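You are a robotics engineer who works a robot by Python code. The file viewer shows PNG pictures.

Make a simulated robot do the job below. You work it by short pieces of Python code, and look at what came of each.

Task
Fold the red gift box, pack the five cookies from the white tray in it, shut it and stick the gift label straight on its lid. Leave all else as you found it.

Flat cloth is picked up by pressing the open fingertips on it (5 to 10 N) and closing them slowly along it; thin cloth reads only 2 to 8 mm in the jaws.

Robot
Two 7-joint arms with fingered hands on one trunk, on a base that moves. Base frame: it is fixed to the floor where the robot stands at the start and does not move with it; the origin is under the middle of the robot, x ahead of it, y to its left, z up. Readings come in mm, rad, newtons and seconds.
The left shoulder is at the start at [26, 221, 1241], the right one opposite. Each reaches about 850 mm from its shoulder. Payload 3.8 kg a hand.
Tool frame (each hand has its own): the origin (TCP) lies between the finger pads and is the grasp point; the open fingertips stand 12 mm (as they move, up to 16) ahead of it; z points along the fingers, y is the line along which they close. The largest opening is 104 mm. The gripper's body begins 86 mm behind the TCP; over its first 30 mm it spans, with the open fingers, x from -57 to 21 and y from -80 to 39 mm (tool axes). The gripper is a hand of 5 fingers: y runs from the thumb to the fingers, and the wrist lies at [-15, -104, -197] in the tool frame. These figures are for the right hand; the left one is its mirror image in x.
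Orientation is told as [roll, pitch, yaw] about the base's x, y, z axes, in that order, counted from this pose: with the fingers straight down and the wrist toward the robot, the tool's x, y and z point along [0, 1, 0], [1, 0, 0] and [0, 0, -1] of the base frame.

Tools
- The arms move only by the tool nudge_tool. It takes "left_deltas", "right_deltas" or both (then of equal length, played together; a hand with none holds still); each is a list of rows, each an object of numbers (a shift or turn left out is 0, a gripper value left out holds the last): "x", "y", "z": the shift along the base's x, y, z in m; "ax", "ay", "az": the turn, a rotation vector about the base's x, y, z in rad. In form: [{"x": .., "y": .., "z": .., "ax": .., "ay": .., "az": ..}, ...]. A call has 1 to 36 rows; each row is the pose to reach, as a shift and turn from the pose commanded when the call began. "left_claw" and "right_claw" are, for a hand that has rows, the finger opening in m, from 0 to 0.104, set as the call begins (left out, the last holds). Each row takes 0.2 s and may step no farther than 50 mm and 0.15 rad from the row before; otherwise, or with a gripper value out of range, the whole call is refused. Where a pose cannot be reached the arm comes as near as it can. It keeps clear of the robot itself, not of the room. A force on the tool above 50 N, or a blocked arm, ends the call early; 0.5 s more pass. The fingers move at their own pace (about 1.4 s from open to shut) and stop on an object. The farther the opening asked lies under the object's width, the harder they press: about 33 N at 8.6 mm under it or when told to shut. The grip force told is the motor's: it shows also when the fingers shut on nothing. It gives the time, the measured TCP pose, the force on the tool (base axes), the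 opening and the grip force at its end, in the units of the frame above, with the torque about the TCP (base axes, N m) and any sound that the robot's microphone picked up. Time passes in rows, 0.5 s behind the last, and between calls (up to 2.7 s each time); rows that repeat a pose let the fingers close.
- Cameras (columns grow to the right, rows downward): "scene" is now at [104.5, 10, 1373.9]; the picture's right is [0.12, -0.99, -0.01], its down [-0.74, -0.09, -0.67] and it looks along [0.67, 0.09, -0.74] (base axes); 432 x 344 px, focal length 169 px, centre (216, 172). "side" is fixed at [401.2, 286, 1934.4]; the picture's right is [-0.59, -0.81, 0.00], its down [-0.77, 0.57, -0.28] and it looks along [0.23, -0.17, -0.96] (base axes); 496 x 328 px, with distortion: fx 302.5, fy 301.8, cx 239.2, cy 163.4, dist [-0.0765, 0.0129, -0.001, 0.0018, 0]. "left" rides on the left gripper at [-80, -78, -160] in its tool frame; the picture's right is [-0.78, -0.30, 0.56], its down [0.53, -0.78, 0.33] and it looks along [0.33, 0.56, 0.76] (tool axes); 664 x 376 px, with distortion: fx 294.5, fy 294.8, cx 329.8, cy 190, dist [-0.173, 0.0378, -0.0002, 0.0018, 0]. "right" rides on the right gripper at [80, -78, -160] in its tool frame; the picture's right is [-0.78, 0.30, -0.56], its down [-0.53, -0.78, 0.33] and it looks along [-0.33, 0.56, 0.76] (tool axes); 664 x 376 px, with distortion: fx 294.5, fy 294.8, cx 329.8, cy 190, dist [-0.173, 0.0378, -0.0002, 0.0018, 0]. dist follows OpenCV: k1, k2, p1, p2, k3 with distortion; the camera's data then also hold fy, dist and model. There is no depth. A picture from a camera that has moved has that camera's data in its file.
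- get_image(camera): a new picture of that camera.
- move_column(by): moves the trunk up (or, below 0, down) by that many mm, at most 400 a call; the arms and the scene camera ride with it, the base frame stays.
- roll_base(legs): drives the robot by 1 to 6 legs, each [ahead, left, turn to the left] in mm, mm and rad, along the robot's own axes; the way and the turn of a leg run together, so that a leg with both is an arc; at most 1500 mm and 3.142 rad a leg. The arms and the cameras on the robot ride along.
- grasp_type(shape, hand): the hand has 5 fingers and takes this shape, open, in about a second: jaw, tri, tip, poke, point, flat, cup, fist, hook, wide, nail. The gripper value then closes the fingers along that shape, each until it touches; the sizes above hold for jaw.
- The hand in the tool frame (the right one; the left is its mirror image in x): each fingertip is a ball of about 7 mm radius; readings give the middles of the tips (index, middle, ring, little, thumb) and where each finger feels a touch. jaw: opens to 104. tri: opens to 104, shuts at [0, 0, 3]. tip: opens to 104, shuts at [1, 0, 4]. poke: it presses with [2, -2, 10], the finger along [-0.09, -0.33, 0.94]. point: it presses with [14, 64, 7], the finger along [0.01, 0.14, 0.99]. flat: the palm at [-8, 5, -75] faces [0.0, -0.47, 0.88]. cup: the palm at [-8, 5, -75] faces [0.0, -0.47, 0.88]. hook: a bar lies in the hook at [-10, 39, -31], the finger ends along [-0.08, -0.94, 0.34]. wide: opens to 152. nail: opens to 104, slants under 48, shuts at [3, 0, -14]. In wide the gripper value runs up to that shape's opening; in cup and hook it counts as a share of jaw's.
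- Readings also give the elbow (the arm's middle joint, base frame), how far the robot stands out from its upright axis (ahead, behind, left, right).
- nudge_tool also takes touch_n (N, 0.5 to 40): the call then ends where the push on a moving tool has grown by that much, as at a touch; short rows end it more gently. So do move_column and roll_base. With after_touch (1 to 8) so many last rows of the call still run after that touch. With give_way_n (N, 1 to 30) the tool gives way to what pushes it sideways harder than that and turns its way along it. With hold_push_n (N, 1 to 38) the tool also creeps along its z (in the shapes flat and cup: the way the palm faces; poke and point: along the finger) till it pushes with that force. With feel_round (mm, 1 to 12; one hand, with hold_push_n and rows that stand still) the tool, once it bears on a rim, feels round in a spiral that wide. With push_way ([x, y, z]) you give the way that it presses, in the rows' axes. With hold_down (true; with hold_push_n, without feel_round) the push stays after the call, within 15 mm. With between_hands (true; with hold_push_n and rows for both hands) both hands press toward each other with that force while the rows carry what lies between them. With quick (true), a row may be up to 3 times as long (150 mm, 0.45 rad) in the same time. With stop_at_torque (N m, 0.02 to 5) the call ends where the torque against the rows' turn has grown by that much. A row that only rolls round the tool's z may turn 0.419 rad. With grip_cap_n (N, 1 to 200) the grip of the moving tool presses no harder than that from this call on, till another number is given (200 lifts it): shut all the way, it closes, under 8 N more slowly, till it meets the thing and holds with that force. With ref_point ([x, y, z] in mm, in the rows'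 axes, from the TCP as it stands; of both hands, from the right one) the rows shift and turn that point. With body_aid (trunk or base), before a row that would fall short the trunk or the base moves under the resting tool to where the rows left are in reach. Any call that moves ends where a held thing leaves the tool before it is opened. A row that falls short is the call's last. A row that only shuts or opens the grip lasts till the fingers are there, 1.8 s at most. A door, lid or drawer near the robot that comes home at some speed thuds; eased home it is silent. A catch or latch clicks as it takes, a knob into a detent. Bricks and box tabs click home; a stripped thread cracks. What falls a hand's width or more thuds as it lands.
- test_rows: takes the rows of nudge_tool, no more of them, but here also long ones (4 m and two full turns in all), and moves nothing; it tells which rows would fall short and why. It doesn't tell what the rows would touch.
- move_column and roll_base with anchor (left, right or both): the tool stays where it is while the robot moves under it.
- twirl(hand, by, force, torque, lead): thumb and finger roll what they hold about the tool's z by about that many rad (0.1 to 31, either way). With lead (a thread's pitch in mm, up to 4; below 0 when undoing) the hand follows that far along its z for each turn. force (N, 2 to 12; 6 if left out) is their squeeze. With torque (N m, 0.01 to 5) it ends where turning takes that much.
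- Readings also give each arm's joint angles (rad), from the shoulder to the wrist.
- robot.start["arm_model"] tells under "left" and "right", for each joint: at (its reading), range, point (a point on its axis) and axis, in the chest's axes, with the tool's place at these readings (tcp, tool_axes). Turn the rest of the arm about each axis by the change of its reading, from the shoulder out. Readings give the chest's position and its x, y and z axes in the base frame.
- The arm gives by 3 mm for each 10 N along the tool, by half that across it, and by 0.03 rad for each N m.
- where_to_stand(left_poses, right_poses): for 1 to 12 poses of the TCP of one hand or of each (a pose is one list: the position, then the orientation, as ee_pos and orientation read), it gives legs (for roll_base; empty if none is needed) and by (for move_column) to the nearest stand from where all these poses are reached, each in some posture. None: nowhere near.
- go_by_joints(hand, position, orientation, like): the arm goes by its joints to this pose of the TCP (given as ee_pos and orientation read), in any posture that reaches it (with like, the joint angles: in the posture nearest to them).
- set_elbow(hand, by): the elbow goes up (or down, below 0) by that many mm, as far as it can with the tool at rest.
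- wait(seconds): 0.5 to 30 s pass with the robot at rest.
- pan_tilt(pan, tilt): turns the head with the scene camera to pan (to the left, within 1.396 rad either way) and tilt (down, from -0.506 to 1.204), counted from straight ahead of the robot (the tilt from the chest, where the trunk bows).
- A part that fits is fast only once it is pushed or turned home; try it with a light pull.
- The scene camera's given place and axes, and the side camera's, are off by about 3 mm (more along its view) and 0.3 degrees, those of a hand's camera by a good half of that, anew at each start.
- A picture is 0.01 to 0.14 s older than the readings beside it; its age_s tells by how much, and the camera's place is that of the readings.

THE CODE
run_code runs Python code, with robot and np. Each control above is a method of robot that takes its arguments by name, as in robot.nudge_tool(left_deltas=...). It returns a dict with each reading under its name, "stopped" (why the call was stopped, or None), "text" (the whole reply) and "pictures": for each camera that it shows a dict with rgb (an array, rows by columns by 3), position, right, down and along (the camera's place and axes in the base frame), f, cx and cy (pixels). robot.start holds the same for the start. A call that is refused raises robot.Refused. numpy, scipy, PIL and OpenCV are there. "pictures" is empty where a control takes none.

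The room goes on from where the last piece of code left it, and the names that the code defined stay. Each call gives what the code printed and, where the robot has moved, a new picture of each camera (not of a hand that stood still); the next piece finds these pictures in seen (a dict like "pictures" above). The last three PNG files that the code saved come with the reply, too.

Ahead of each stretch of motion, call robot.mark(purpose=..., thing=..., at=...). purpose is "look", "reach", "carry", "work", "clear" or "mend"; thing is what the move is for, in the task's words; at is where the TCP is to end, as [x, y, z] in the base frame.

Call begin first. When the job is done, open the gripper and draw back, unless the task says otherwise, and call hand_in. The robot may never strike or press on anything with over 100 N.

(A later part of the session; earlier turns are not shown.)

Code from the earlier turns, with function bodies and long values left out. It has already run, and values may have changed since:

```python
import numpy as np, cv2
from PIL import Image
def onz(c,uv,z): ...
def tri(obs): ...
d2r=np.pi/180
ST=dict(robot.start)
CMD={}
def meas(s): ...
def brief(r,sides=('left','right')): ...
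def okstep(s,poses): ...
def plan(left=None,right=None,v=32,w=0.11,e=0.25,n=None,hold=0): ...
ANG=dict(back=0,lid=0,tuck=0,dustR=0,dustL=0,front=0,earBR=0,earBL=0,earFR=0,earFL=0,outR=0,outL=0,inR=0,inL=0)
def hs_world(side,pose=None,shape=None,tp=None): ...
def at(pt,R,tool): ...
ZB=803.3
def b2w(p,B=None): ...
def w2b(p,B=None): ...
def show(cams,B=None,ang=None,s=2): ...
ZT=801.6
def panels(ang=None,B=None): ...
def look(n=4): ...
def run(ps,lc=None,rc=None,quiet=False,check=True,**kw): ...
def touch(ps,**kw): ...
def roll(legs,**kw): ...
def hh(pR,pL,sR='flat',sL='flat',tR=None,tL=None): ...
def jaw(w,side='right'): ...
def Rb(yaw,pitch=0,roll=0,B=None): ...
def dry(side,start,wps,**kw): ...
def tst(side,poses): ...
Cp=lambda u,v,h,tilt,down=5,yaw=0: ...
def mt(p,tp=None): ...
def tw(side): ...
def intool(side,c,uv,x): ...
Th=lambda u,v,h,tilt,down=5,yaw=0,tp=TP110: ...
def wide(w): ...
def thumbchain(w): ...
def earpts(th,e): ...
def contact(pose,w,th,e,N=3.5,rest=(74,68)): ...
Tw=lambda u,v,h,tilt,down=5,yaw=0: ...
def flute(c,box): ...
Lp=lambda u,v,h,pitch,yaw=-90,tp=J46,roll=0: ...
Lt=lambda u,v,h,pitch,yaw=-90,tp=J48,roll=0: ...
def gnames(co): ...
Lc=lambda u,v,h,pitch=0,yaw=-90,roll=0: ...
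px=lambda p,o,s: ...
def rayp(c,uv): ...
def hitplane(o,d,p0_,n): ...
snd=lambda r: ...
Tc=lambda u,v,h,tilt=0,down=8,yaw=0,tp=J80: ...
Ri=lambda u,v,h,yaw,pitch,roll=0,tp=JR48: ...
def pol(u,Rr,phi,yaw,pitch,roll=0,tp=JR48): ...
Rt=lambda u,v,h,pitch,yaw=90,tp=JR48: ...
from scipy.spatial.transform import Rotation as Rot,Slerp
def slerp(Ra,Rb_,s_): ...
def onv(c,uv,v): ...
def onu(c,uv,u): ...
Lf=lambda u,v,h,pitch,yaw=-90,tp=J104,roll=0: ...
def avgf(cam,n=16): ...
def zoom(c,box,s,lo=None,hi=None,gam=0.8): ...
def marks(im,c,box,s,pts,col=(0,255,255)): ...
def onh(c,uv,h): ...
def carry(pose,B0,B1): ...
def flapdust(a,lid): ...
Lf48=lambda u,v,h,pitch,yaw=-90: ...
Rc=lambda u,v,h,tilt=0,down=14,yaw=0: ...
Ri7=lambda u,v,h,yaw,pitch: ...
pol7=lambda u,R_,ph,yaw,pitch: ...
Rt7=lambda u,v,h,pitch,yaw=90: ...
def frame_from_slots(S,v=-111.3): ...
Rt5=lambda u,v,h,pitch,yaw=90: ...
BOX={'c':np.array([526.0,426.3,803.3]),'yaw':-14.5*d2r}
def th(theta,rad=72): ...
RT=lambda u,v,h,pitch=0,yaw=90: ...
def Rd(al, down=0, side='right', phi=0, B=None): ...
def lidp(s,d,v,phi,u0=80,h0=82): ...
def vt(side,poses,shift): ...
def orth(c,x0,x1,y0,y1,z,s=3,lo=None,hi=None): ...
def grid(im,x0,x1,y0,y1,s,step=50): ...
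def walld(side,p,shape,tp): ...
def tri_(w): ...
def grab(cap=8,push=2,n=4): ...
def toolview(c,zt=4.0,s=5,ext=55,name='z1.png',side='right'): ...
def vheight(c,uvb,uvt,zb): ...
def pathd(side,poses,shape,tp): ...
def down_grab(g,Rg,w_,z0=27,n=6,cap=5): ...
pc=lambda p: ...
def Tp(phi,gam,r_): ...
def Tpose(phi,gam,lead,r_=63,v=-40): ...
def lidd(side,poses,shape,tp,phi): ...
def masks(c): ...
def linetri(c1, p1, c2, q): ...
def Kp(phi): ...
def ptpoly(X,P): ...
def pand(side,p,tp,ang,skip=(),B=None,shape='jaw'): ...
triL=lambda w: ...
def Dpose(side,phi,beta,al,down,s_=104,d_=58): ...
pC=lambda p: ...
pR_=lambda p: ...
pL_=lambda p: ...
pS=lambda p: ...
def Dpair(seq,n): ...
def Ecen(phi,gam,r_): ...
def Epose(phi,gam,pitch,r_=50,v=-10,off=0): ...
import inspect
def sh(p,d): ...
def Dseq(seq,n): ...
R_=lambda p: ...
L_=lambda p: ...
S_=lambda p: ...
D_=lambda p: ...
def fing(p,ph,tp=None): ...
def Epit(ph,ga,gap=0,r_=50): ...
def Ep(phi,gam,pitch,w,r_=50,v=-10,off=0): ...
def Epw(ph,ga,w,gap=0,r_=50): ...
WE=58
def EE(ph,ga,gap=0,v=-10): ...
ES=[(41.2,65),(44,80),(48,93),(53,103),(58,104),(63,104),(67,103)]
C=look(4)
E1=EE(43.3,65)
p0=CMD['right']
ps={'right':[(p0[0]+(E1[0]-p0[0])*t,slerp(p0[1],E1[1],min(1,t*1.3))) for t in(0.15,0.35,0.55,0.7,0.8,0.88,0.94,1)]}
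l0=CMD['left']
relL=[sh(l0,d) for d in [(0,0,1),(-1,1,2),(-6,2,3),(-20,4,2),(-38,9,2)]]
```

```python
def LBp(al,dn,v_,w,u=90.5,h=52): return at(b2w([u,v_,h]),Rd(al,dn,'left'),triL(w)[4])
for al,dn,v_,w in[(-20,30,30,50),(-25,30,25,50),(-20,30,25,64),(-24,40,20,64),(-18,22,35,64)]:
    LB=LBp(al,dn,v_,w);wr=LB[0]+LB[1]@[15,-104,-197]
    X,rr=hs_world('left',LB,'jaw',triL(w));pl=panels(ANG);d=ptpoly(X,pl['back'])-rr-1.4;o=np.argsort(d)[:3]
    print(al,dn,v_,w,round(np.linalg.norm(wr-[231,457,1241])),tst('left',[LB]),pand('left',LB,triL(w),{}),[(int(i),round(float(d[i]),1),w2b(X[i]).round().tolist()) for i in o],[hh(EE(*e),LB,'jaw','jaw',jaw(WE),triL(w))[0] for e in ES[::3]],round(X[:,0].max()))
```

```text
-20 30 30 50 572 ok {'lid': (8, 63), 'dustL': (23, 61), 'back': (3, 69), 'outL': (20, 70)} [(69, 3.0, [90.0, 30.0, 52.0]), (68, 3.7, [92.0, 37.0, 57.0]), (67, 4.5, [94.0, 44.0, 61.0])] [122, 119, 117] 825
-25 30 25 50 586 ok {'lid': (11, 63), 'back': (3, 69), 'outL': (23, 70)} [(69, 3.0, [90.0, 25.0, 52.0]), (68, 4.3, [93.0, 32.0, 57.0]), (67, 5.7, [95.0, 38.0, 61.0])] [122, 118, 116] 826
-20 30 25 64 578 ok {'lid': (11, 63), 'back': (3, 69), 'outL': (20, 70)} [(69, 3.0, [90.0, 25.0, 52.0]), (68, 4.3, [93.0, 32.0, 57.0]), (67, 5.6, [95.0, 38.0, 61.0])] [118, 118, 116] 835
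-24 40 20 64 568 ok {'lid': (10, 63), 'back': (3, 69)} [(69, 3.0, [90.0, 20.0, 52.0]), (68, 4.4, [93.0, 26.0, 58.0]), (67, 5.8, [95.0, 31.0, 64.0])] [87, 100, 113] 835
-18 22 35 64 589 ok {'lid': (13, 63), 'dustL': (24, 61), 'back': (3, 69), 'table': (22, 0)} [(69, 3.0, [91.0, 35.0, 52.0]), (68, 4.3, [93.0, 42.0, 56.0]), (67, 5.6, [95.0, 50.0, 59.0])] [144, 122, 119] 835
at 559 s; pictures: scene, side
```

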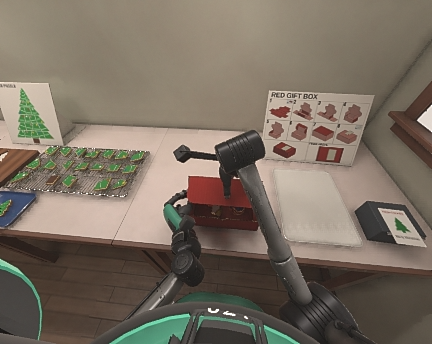

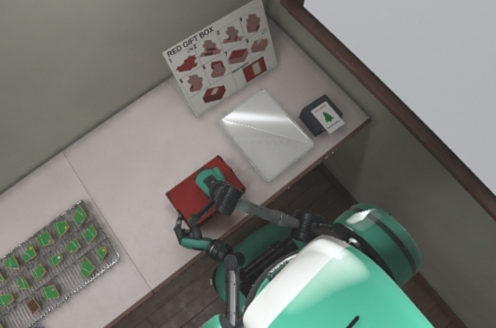

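```python
LB=LBp(-22,32,20,50,u=89);print(w2b(LB[0]))
ws=[(b2w(q),Rd(al,dn,'left')) for q,al,dn in[((-68,155,126),64,19),((-10,185,120),40,23),((75,178,100),10,28),((128,105,76),-14,31),((130,40,58),-21,32)]]
pl_=relL+dry('left',relL[-1],ws+[LB],v=36,w=0.12,e=0.2)
print(len(pl_),okstep('left',pl_),tst('left',pl_))
for i,p in enumerate(pl_): print(w2b(p[0]).round(),pand('left',p,triL(14 if i<2 else 32 if i<7 else 50),{}),hh(CMD['right'],p,'jaw','jaw',jaw(WE),triL(40))[0])
print(onz(C['scene'],(200,127),ZT))
```

```text
[120.4    9.62  53.33]
23 True ok
[-36. 109. 121.] {'tuck': (14, 61), 'dustL': (3, 9), 'front': (14, 52), 'outL': (13, 51), 'inL': (19, 24)} 84
[-37. 110. 122.] {'tuck': (14, 61), 'dustL': (4, 67), 'front': (16, 52), 'outL': (15, 51), 'inL': (20, 24)} 84
[-42. 111. 123.] {'tuck': (15, 62), 'dustL': (11, 68), 'front': (19, 52), 'outL': (19, 51)} 86
[-56. 113. 122.] {'tuck': (22, 62), 'dustL': (12, 69), 'outL': (23, 24)} 95
[-74. 118. 122.] {'dustL': (19, 69)} 103
[-73. 130. 124.] {'dustL': (15, 69)} 110
[-70. 147. 126.] {'dustL': (19, 69)} 112
[-65. 160. 126.] {'dustL': (24, 69)} 118
[-51. 173. 125.] {} 122
[-32. 181. 123.] {} 126
[-13. 185. 120.] {} 132
[  6. 184. 117.] {} 138
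[ 26. 183. 113.] {} 147
[ 46. 181. 108.] {} 160
[ 66. 179. 103.] {} 175
[ 84. 175.  97.] {} 184
[103. 158.  91.] {} 181
[119. 133.  84.] {'lid': (19, 69), 'dustL': (20, 69), 'back': (13, 69), 'outL': (10, 69), 'inL': (18, 69)} 174
[128. 105.  76.] {'lid': (10, 69), 'dustL': (12, 69), 'back': (8, 69), 'outL': (8, 68), 'inL': (12, 69)} 167
[130.  73.  66.] {'lid': (12, 66), 'dustL': (13, 65), 'back': (10, 69), 'outL': (13, 63), 'inL': (17, 65)} 157
[130.  44.  59.] {'lid': (15, 65), 'dustL': (22, 62), 'back': (11, 69)} 142
[126.  23.  55.] {'lid': (12, 63), 'back': (7, 69)} 123
[120.  10.  53.] {'lid': (7, 63), 'dustL': (22, 70), 'back': (1, 69), 'outL': (16, 70), 'inL': (22, 70)} 109
[[1172.32  457.53  801.6 ]]
at 559 s; pictures: scene, side
```

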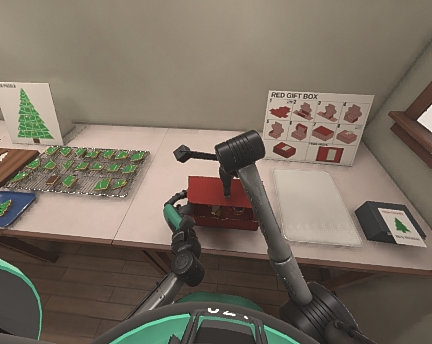

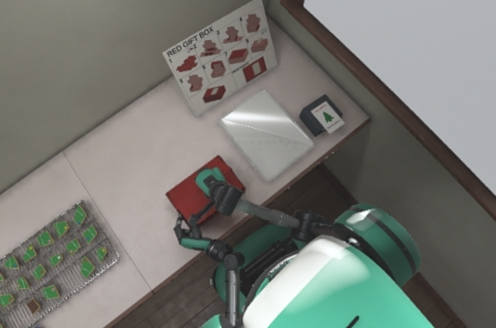

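```python
robot.mark(purpose='reach',thing='back wall of the red gift box',at=LB[0].tolist())
r=run({'left':pl_[:8]},lc=32);brief(r,['right'])
C=look(4);cr,cl=C['right'],C['left']
show(C)
```

```text
t 561.5 stopped: None
  left pos [568.2 421.9 932.1] rpy [-1.24, 0.007, 1.114] F [-0.1, -0.4, -0.1] M [0.02, -0.01, 0.0] w 33.4 g 0.1 cmd-meas [ 1.2   1.12 -2.91]
   | right_touch: [[5.8, 30.5, 7.7], [-10.6, 31.9, 8.5], -, -, [-0.3, -34.3, 9.1]]
   | left joints allow a turn about the tool's z of: [4.538, -0.524]
   | stops so far: 1, the hardest at 52 N
t 561.5 stopped: None
  right pos [609.2 254.7 989.2] rpy [-0.001, 0.064, 0.033] F [-0.2, 0.3, 2.2] M [0.01, 0.02, 0.0] w 57.2 g 0.2 cmd-meas [-0.1  0.2 -0.4]
   | right_touch: [[5.8, 30.5, 7.7], [-10.6, 31.9, 8.5], -, -, [-0.3, -34.3, 9.1]]
   | left joints allow a turn about the tool's z of: [4.538, -0.524]
   | stops so far: 1, the hardest at 52 N
at 562 s; pictures: scene, left, side, left_o.png, right_o.png, fixed_o.png
```

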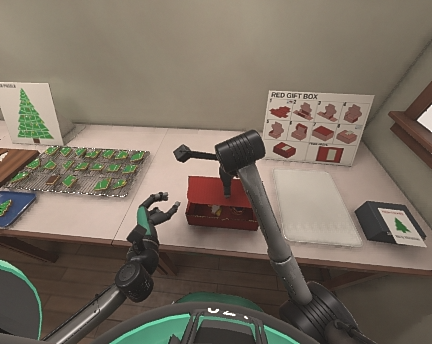

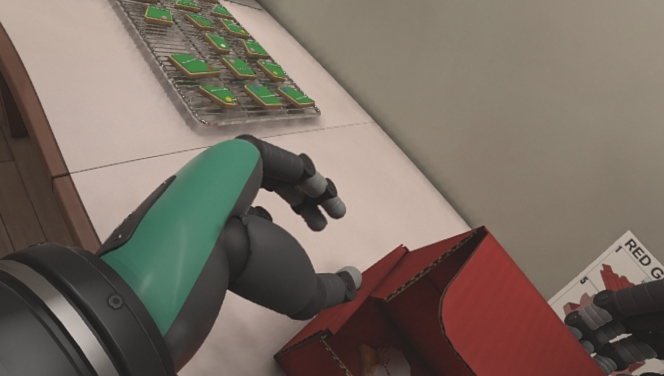

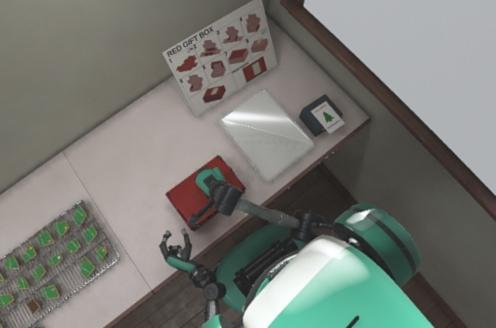

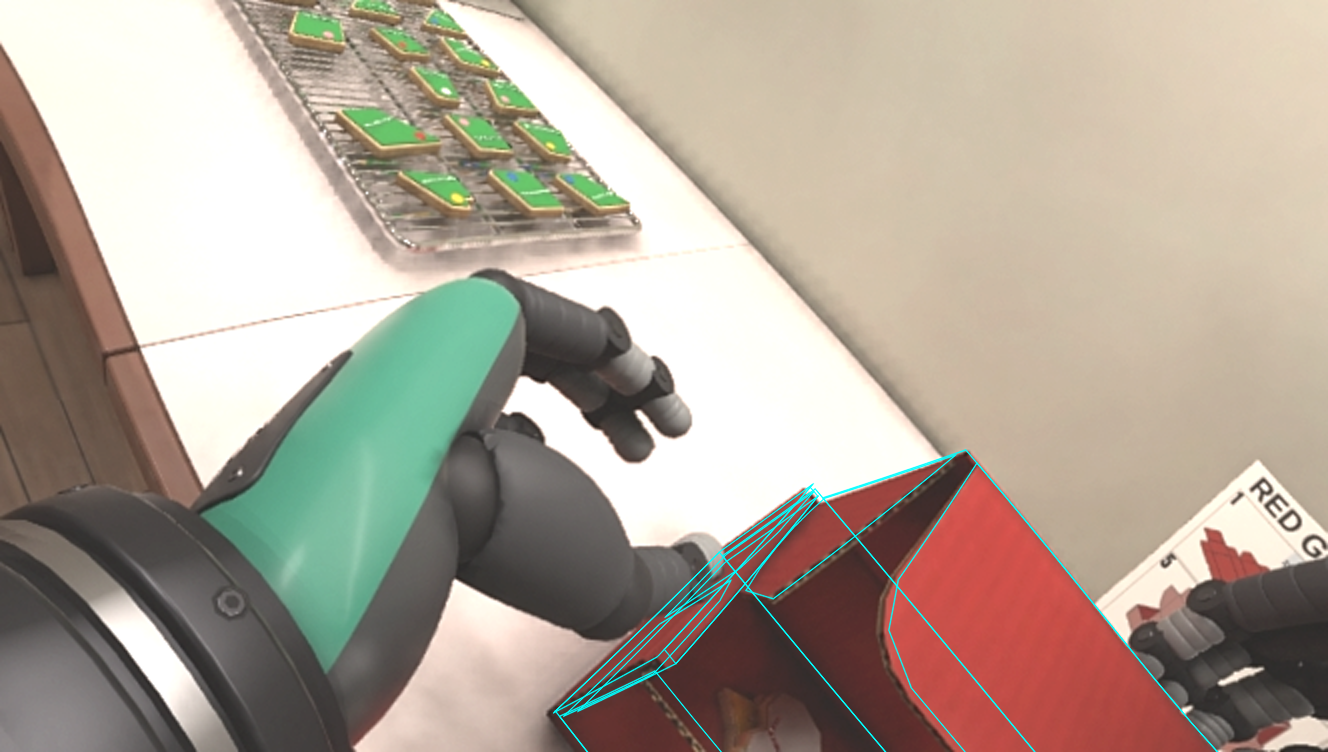

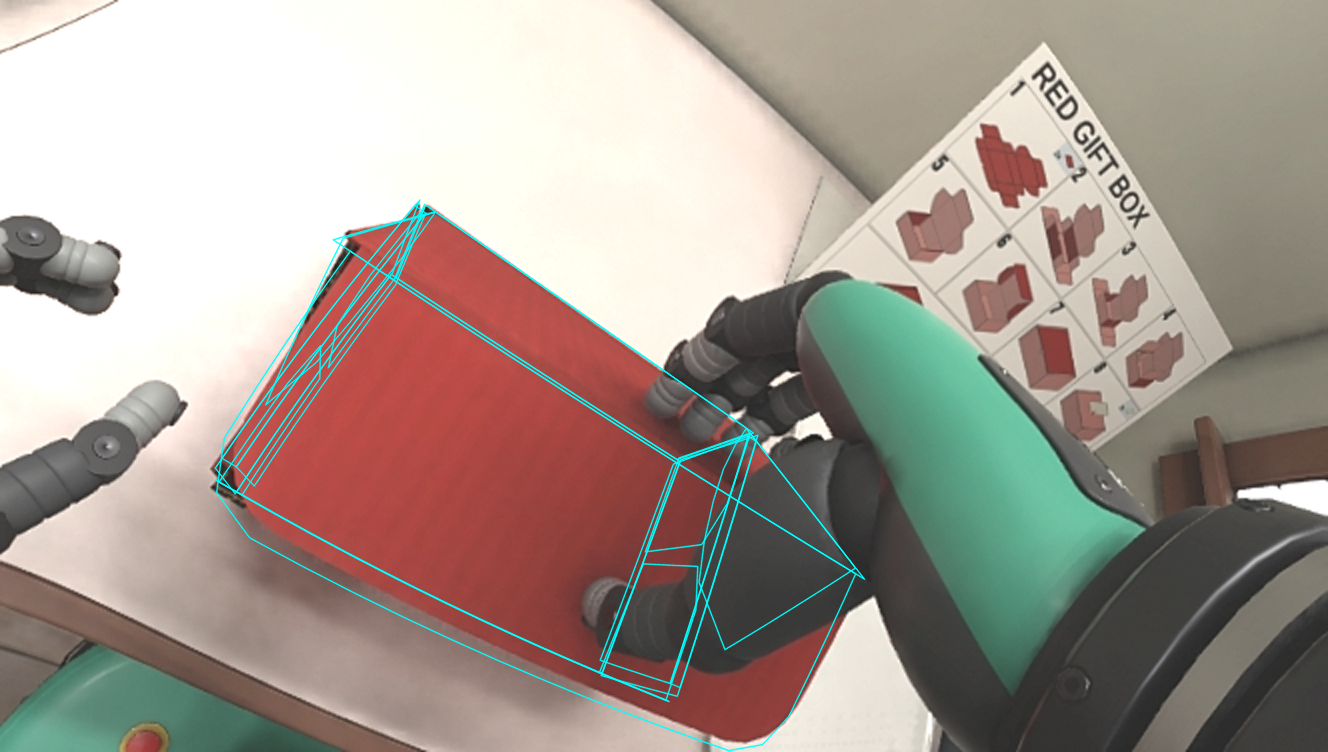

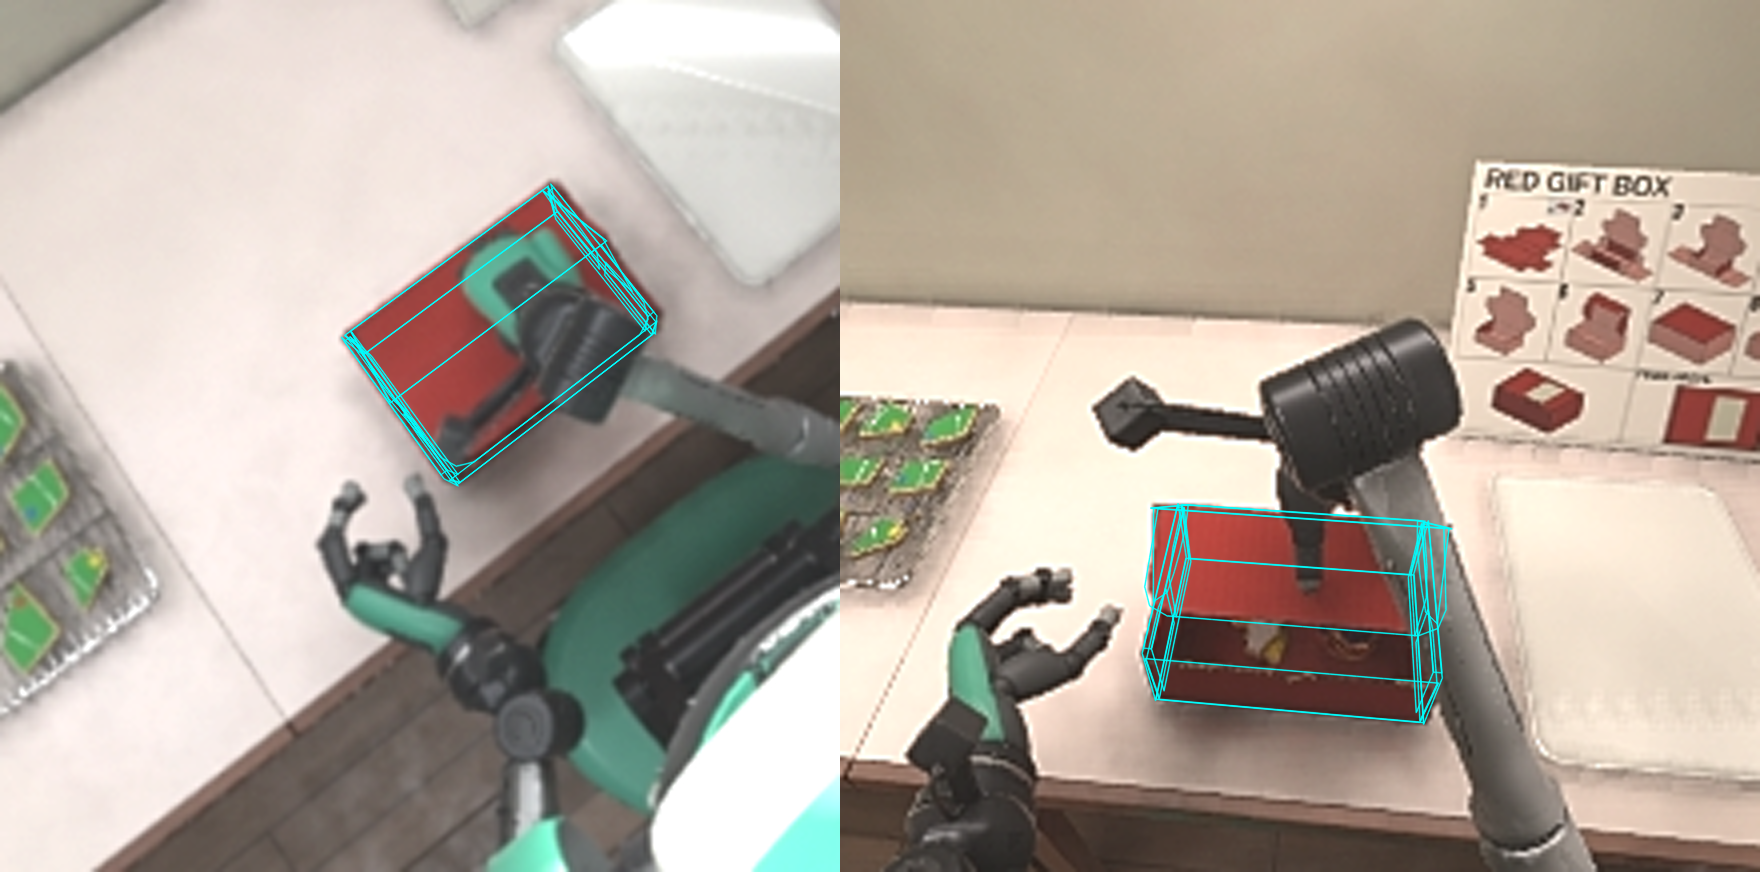

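```python
LB=LBp(-22,32,20,50,u=89.5)
ws=[(b2w(q),Rd(al,dn,'left')) for q,al,dn in[((-10,185,120),40,23),((80,178,100),10,28),((135,108,76),-14,31),((134,42,58),-21,32)]]
ps=plan(left=ws+[LB],v=36,w=0.12,e=0.25)
print(len(ps['left']),[min([v[0] for v in pand('left',p,triL(50),{}).values()]+[25]) for p in ps['left']])
r=run(ps,lc=50);brief(r,['right'])
print(mt(meas('left'),np.array(ST['left_fingertips'])))
C=look(4);show(C)
```

```text
17 [24, 25, 25, 25, 25, 25, 25, 25, 25, 25, 24, 14, 15, 15, 15, 9, 2]
t 565.5 stopped: None
  left pos [761.6 280.  859.3] rpy [-1.018, 0.01, -0.338] F [-1.5, 0.2, 0.6] M [0.03, -0.02, 0.0] w 49.4 g 0.1 cmd-meas [-1.11 -1.21 -2.67]
   | right_touch: [-, [-10.3, 28.1, 10.5], -, -, [-0.2, -27.8, 8.9]]
   | left joints allow a turn about the tool's z of: [0.524, -1.745]
   | stops so far: 1, the hardest at 52 N
t 565.5 stopped: None
  right pos [609.5 254.9 989.2] rpy [-0.003, 0.064, 0.033] F [0.6, -0.9, 2.2] M [-0.02, 0.0, -0.03] w 45.3 g 0.6 cmd-meas [-0.4  0.  -0.4]
   | right_touch: [-, [-10.3, 28.1, 10.5], -, -, [-0.2, -27.8, 8.9]]
   | left joints allow a turn about the tool's z of: [0.524, -1.745]
   | stops so far: 1, the hardest at 52 N
[[149.2  -8.7  61.6]
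 [153.1   0.1  45.8]
 [137.6  70.4  64. ]
 [140.8  80.4  57.9]
 [ 90.6  20.4  53.9]]
at 565 s; pictures: scene, right, left, side, left_o.png, right_o.png, fixed_o.png
```

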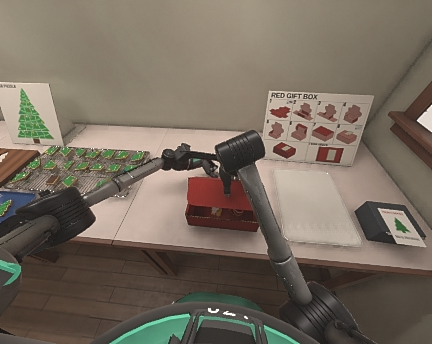

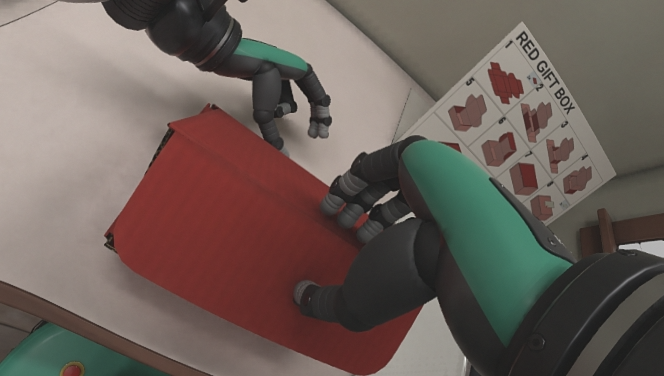

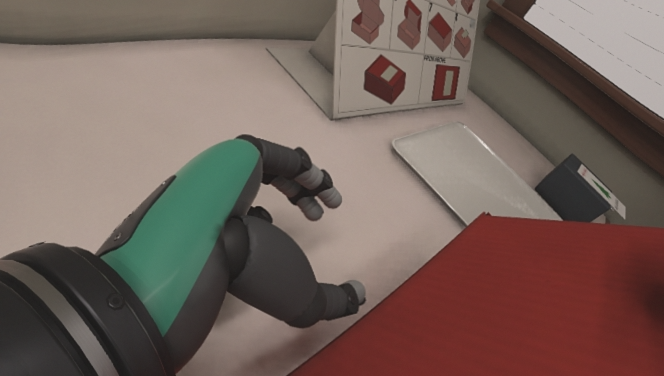

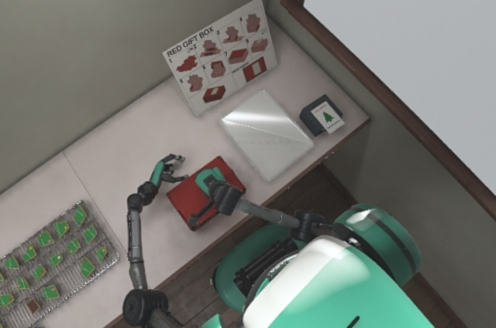

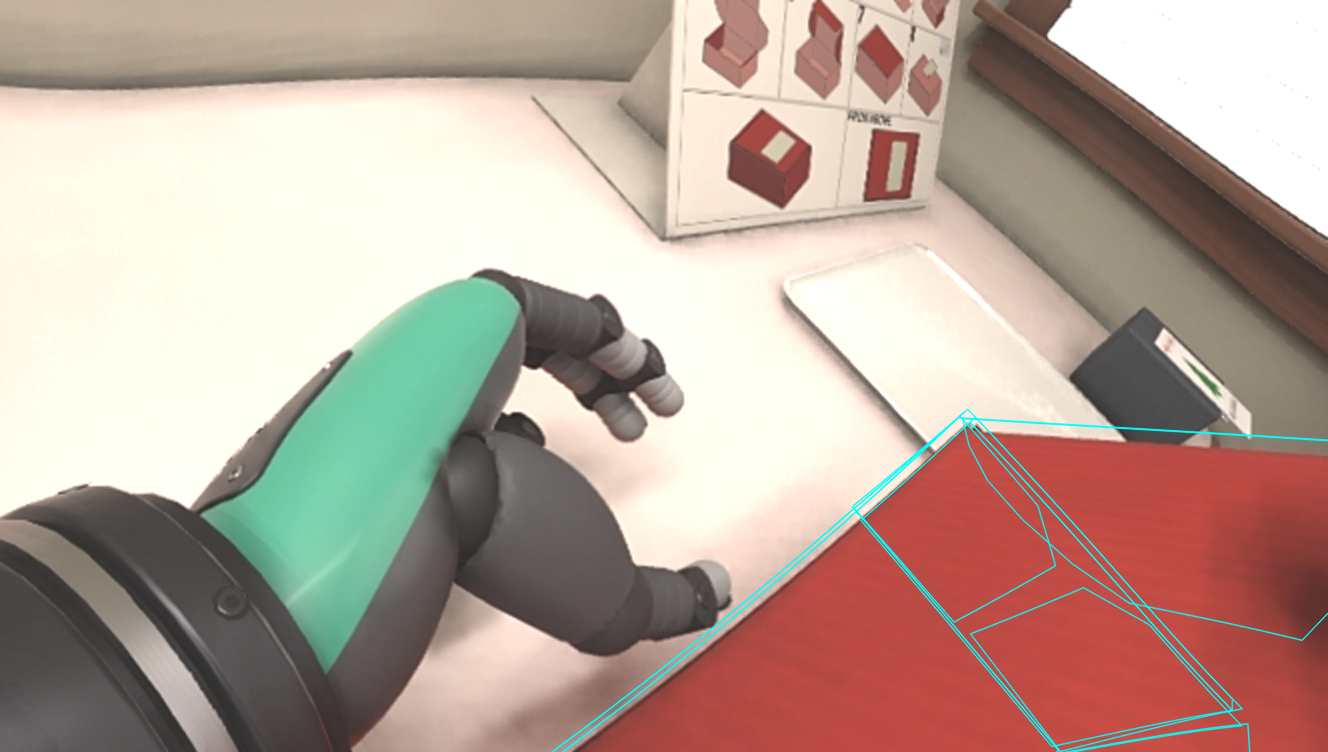

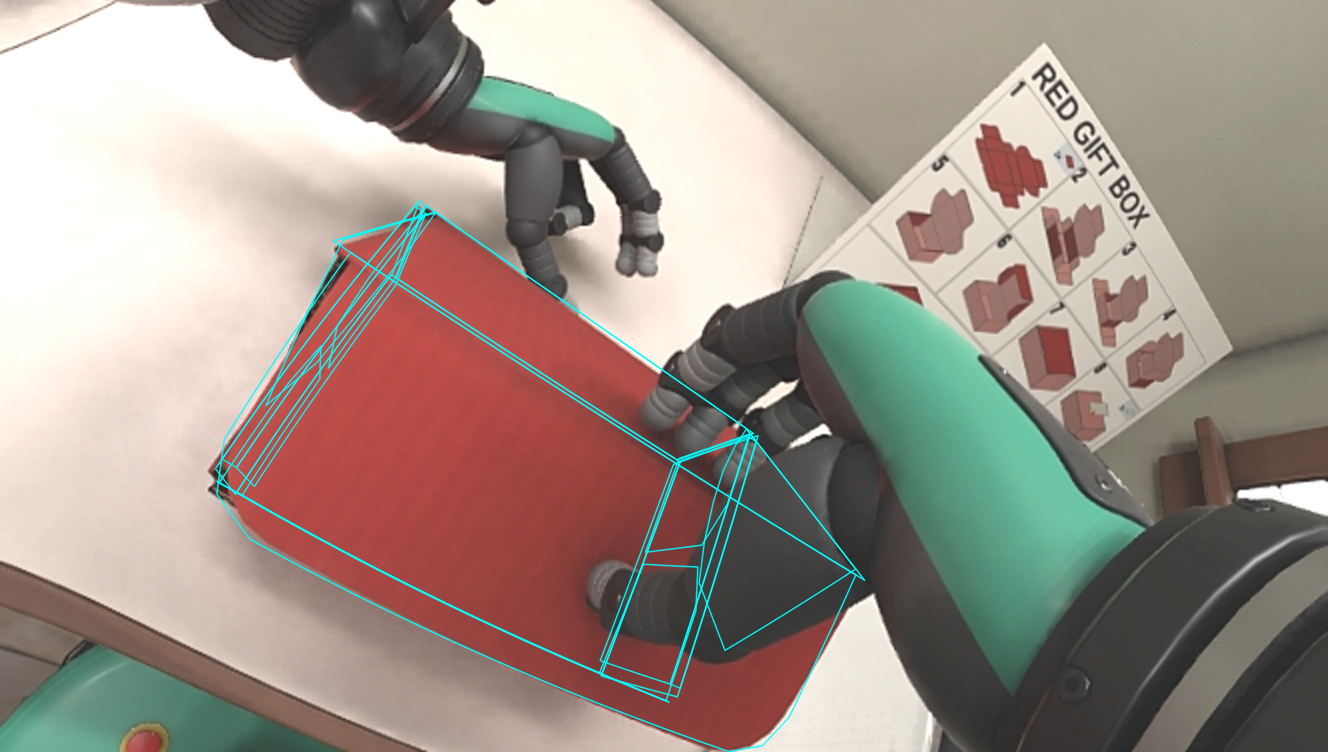

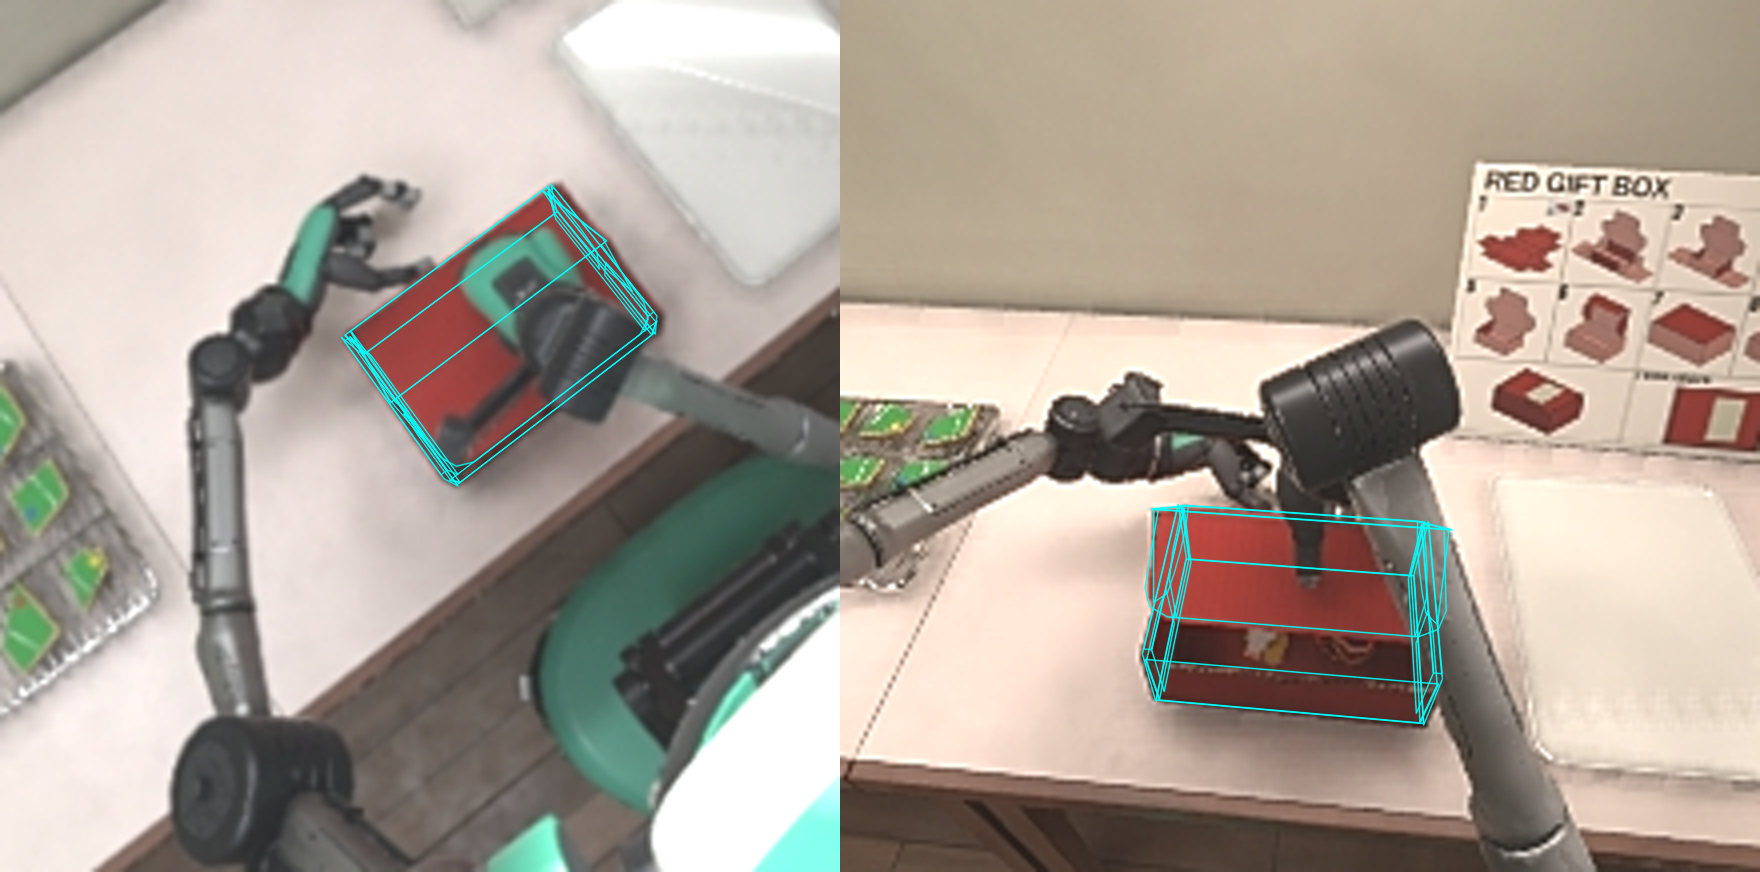

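```python
cr=avgf('right',8);cl=avgf('left',8);cc=avgf('scene',12)
Image.fromarray(zoom(cr,(90,85,430,376),4,lo=20,hi=150)).save('z1.png')
Image.fromarray(zoom(cl,(270,190,664,376),4,lo=20,hi=150)).save('z2.png')
Image.fromarray(zoom(cc,(175,160,275,240),12,lo=15,hi=130)).save('z3.png')
print(mt(meas('right'),np.array(ST['right_fingertips'])),ST['right_fingertips'],tw('right'))
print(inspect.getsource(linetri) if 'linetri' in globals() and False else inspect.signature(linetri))
```

```text
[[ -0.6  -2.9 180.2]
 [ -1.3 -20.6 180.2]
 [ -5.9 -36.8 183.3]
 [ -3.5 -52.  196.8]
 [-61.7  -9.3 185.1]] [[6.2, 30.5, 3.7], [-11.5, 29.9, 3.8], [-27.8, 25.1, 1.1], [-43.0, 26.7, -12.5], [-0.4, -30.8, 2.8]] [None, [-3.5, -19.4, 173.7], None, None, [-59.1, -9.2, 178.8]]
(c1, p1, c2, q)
at 565 s; pictures: z1.png, z2.png, z3.png
```

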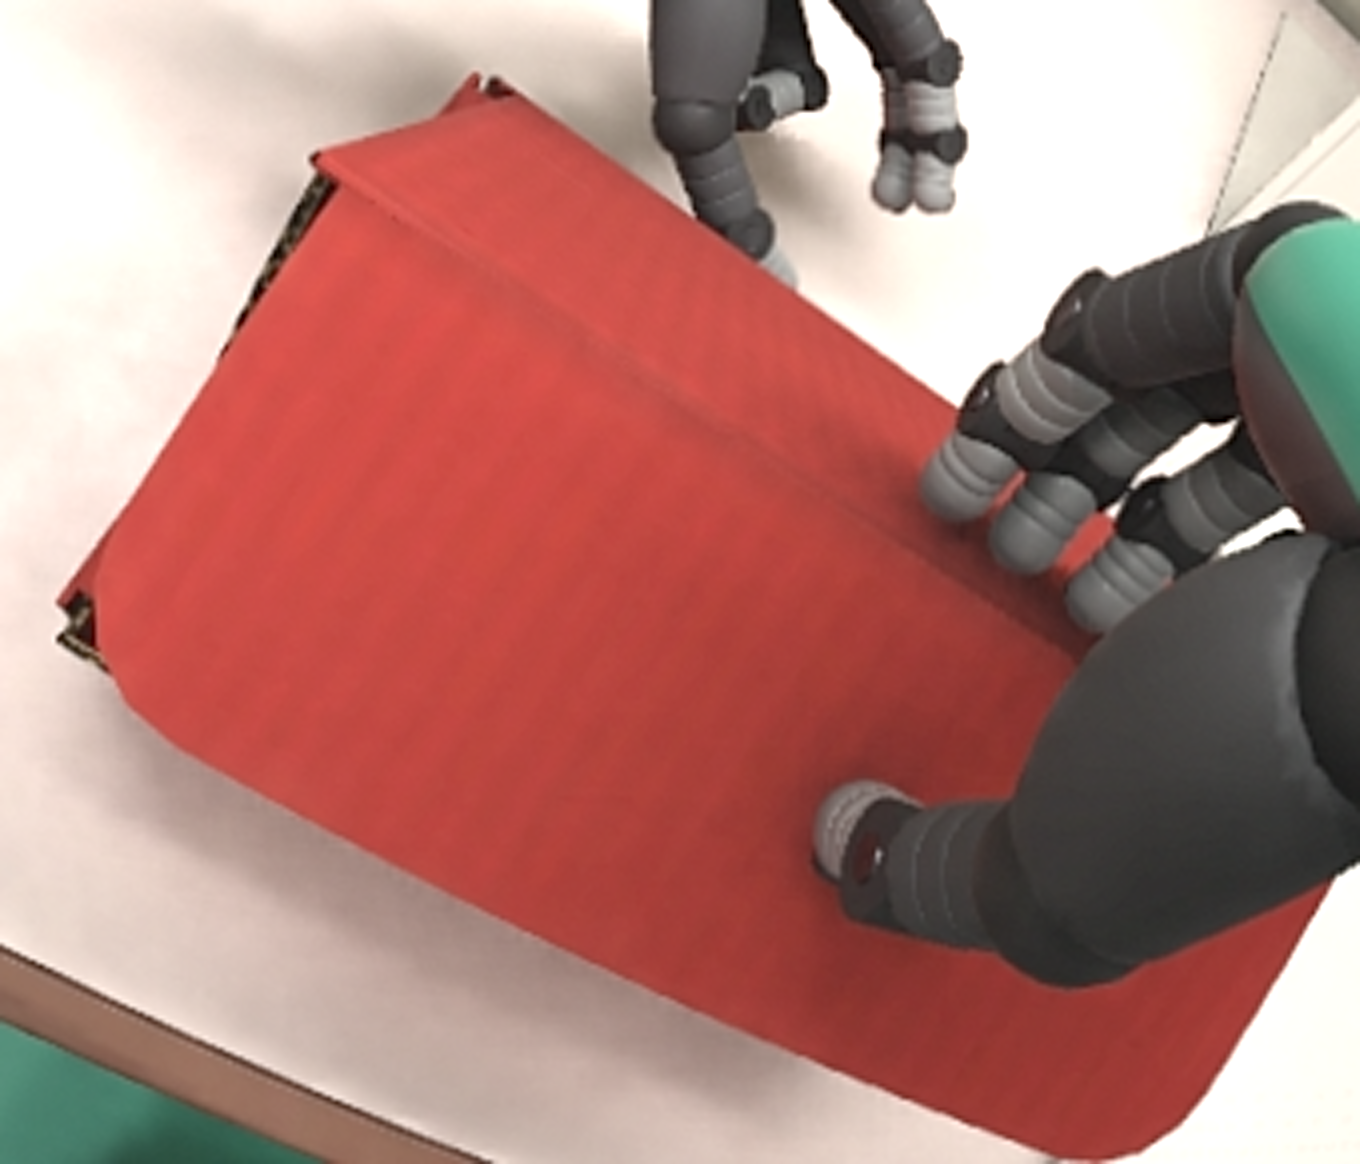

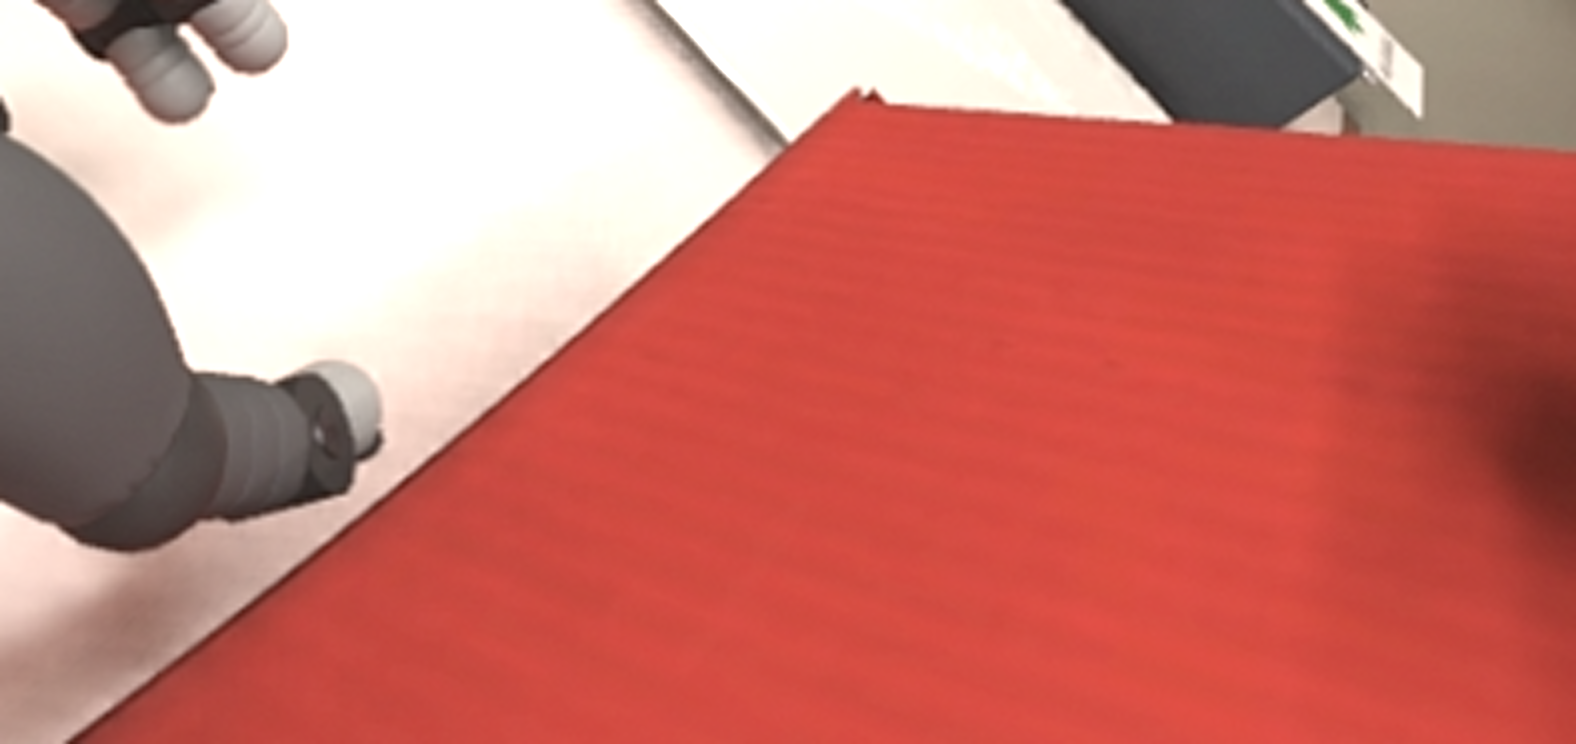

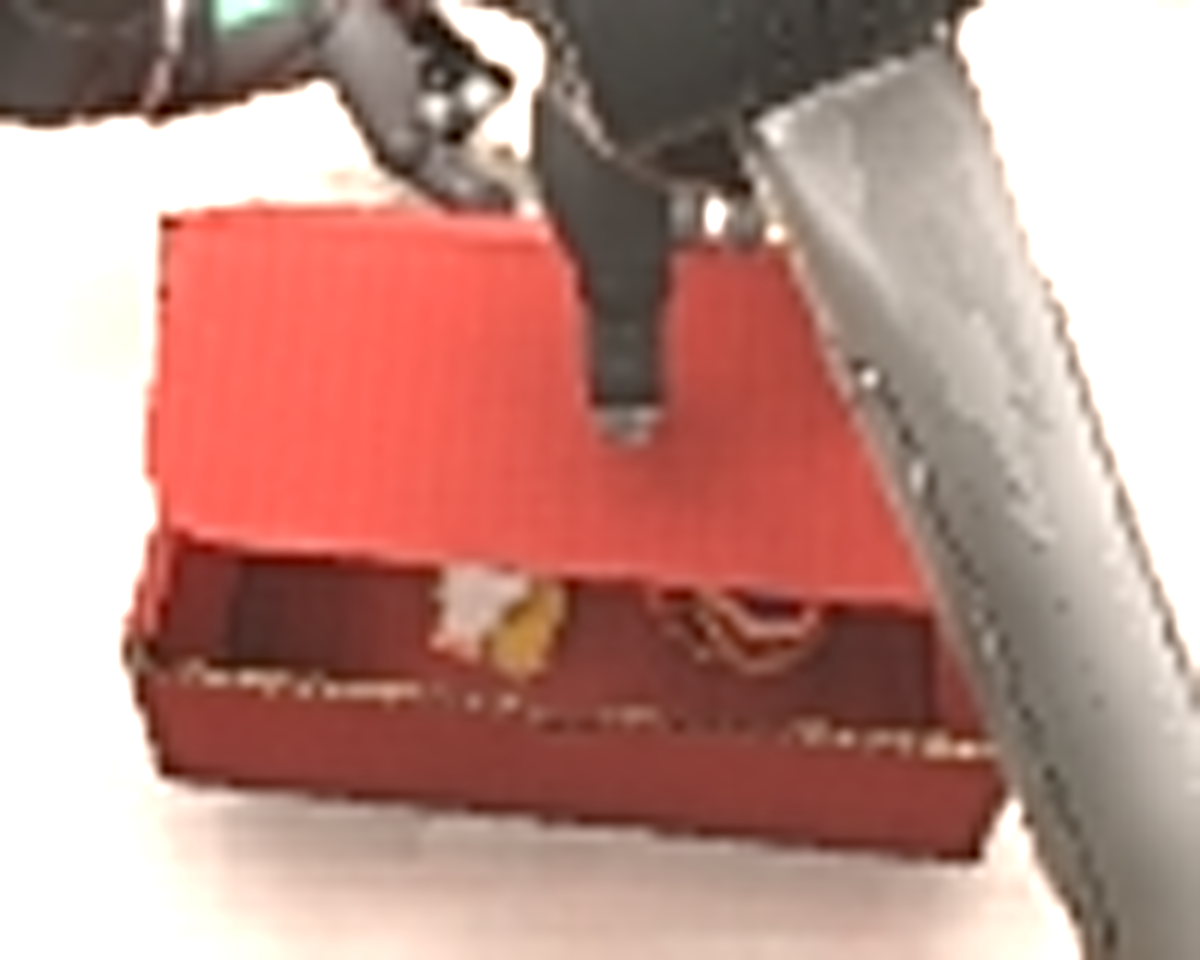

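```python
R_=lambda p:(cr,px(p,(90,85),4));L_=lambda p:(cl,px(p,(270,190),4));S_=lambda p:(cc,px(p,(175,160),12))
def ob(cp,h): return w2b(onz(cp[0],cp[1],ZB+h))[0].round(1).tolist()
print('hinge R',[ob(R_(p),84) for p in[(515,90),(950,405)]])
print('hinge L',[ob(L_(p),84) for p in[(858,90),(500,403),(65,744)]])
print('bottom back L',[ob(L_(p),-1.7) for p in[(500,403),(65,744)]])
for nm,v in {'K':[R_((313,158)),S_((163,217))],'frontTop':[R_((58,638)),S_((127,655))]}.items():
    X,e=tri(v);print(nm,w2b(X).round(1),np.round(e,1))
print('front top S',[ob(S_(p),82) for p in[(200,675),(410,692),(980,750)]],'bottom',[ob(S_(p),-1.7) for p in[(165,778),(978,860)]])
print('front top R',[ob(R_(p),82) for p in[(62,636),(105,665)]])
for h in(164,168,172): print(h,'tip',[ob(R_(p),h) for p in[(250,785),(1000,1142)]],[ob(S_(p),h) for p in[(250,543),(900,605)]])
print(w2b(cl['position']))
```

```text
hinge R [[78.5, 106.2, 84.0], [74.9, -38.2, 84.0]]
hinge L [[74.0, -110.6, 84.0], [76.9, 18.5, 84.0], [78.1, 89.8, 84.0]]
bottom back L [[71.8, -54.3, -1.7], [73.8, 65.9, -1.7]]
K [-21.2 106.6 191.9] [[ 0.7  0.4]
 [-0.1  0. ]]
frontTop [-87.3 114.1  93.9] [[-0.5 -0.2]
 [ 0.1  0. ]]
front top S [[-85.1, 97.2, 82.0], [-84.9, 41.6, 82.0], [-87.7, -105.4, 82.0]] bottom [[-76.5, 119.0, -1.7], [-79.7, -119.6, -1.7]]
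front top R [[-86.0, 115.3, 82.0], [-86.7, 105.2, 82.0]]
164 tip [[-94.8, 68.6, 164.0], [-98.5, -69.2, 164.0]] [[-93.1, 74.6, 164.0], [-95.7, -73.2, 164.0]]
168 tip [[-94.9, 68.6, 168.0], [-98.5, -66.2, 168.0]] [[-95.5, 73.8, 168.0], [-98.0, -72.6, 168.0]]
172 tip [[-95.0, 68.6, 172.0], [-98.5, -63.3, 172.0]] [[-97.9, 73.0, 172.0], [-100.4, -71.9, 172.0]]
[ 84.41 124.77 209.2 ]
at 565 s; pictures: none, as the robot has not moved
```

```python
BOX['c'][:2]=b2w([-3.5,0,0])[:2];BOX['yaw']=1.0*d2r
WE=60;RE=48
def Eseq(seq,n):
    t=np.linspace(0,1,len(seq));tt=np.linspace(0,1,n+1)[1:];S=np.array(seq,float)
    return [EE(np.interp(x,t,S[:,0]),np.interp(x,t,S[:,1])) for x in tt]
pr=Eseq([(43,65),(44.5,80),(47.5,93),(52,103)],9)
l0=CMD['left'];pl_=[sh(l0,(-5.5*min(1,(i+1)/2),0,0)) for i in range(len(pr))]
print(w2b(CMD['right'][0]),[w2b(p[0]).round().tolist() for p in pr],okstep('right',pr),mt(pl_[-1],triL(50))[4])
robot.mark(purpose='work',thing='tuck flap of the lid',at=pr[-1][0].tolist())
print(touch({'right':pr,'left':pl_},rc=WE,touch_n=12))
print(mt(meas('right'),np.array(ST['right_fingertips'])),tw('right'),tw('left') if ST.get('left_touch') else None)
ANG.update(lid=53,tuck=103)
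C=look(4);show(C)
```

```text
[-27.57  -9.46 185.5 ] [[-31.0, -10.0, 181.0], [-31.0, -10.0, 177.0], [-30.0, -10.0, 174.0], [-30.0, -10.0, 169.0], [-30.0, -10.0, 165.0], [-29.0, -10.0, 160.0], [-29.0, -10.0, 156.0], [-29.0, -10.0, 151.0], [-28.0, -10.0, 146.0]] True [87.1 21.6 52. ]
t 567.9 stopped: None
  right pos [607.2 254.  951.4] rpy [0.0, -0.231, 0.015] F [-0.6, -1.2, 3.0] M [0.02, 0.08, 0.04] w 60.9 g 0.2 cmd-meas [ 1.35  0.35 -1.69]
  left pos [755.5 279.2 859.7] rpy [-1.016, 0.008, -0.34] F [2.9, -0.3, 0.5] M [-0.01, 0.02, -0.08] w 49.9 g 0.0 cmd-meas [-0.51 -0.5  -3.07]
   | left_touch: [-, -, -, -, [-2.0, -48.3, -14.7]]
   | right_touch: [[5.9, 32.4, 8.4], [-10.7, 31.8, 7.8], -, -, [-0.2, -33.4, 7.5]]
   | left joints allow a turn about the tool's z of: [0.524, -1.745]
   | right joints allow a turn about the tool's z of: [0.698, -0.175]
   | stops so far: 1, the hardest at 52 N
False
[[  7.1  -4.7 152.6]
 [  7.6 -20.6 152.4]
 [  6.3 -38.4 155.6]
 [  5.6 -53.4 169.1]
 [-66.7  -9.5 135.4]] [[4.0, -4.5, 147.3], [3.2, -21.1, 147.8], None, None, [-60.3, -10.5, 133.2]] [None, None, None, None, [78.1, 39.9, 66.2]]
at 568 s; pictures: scene, right, left, side, left_o.png, right_o.png, fixed_o.png
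```

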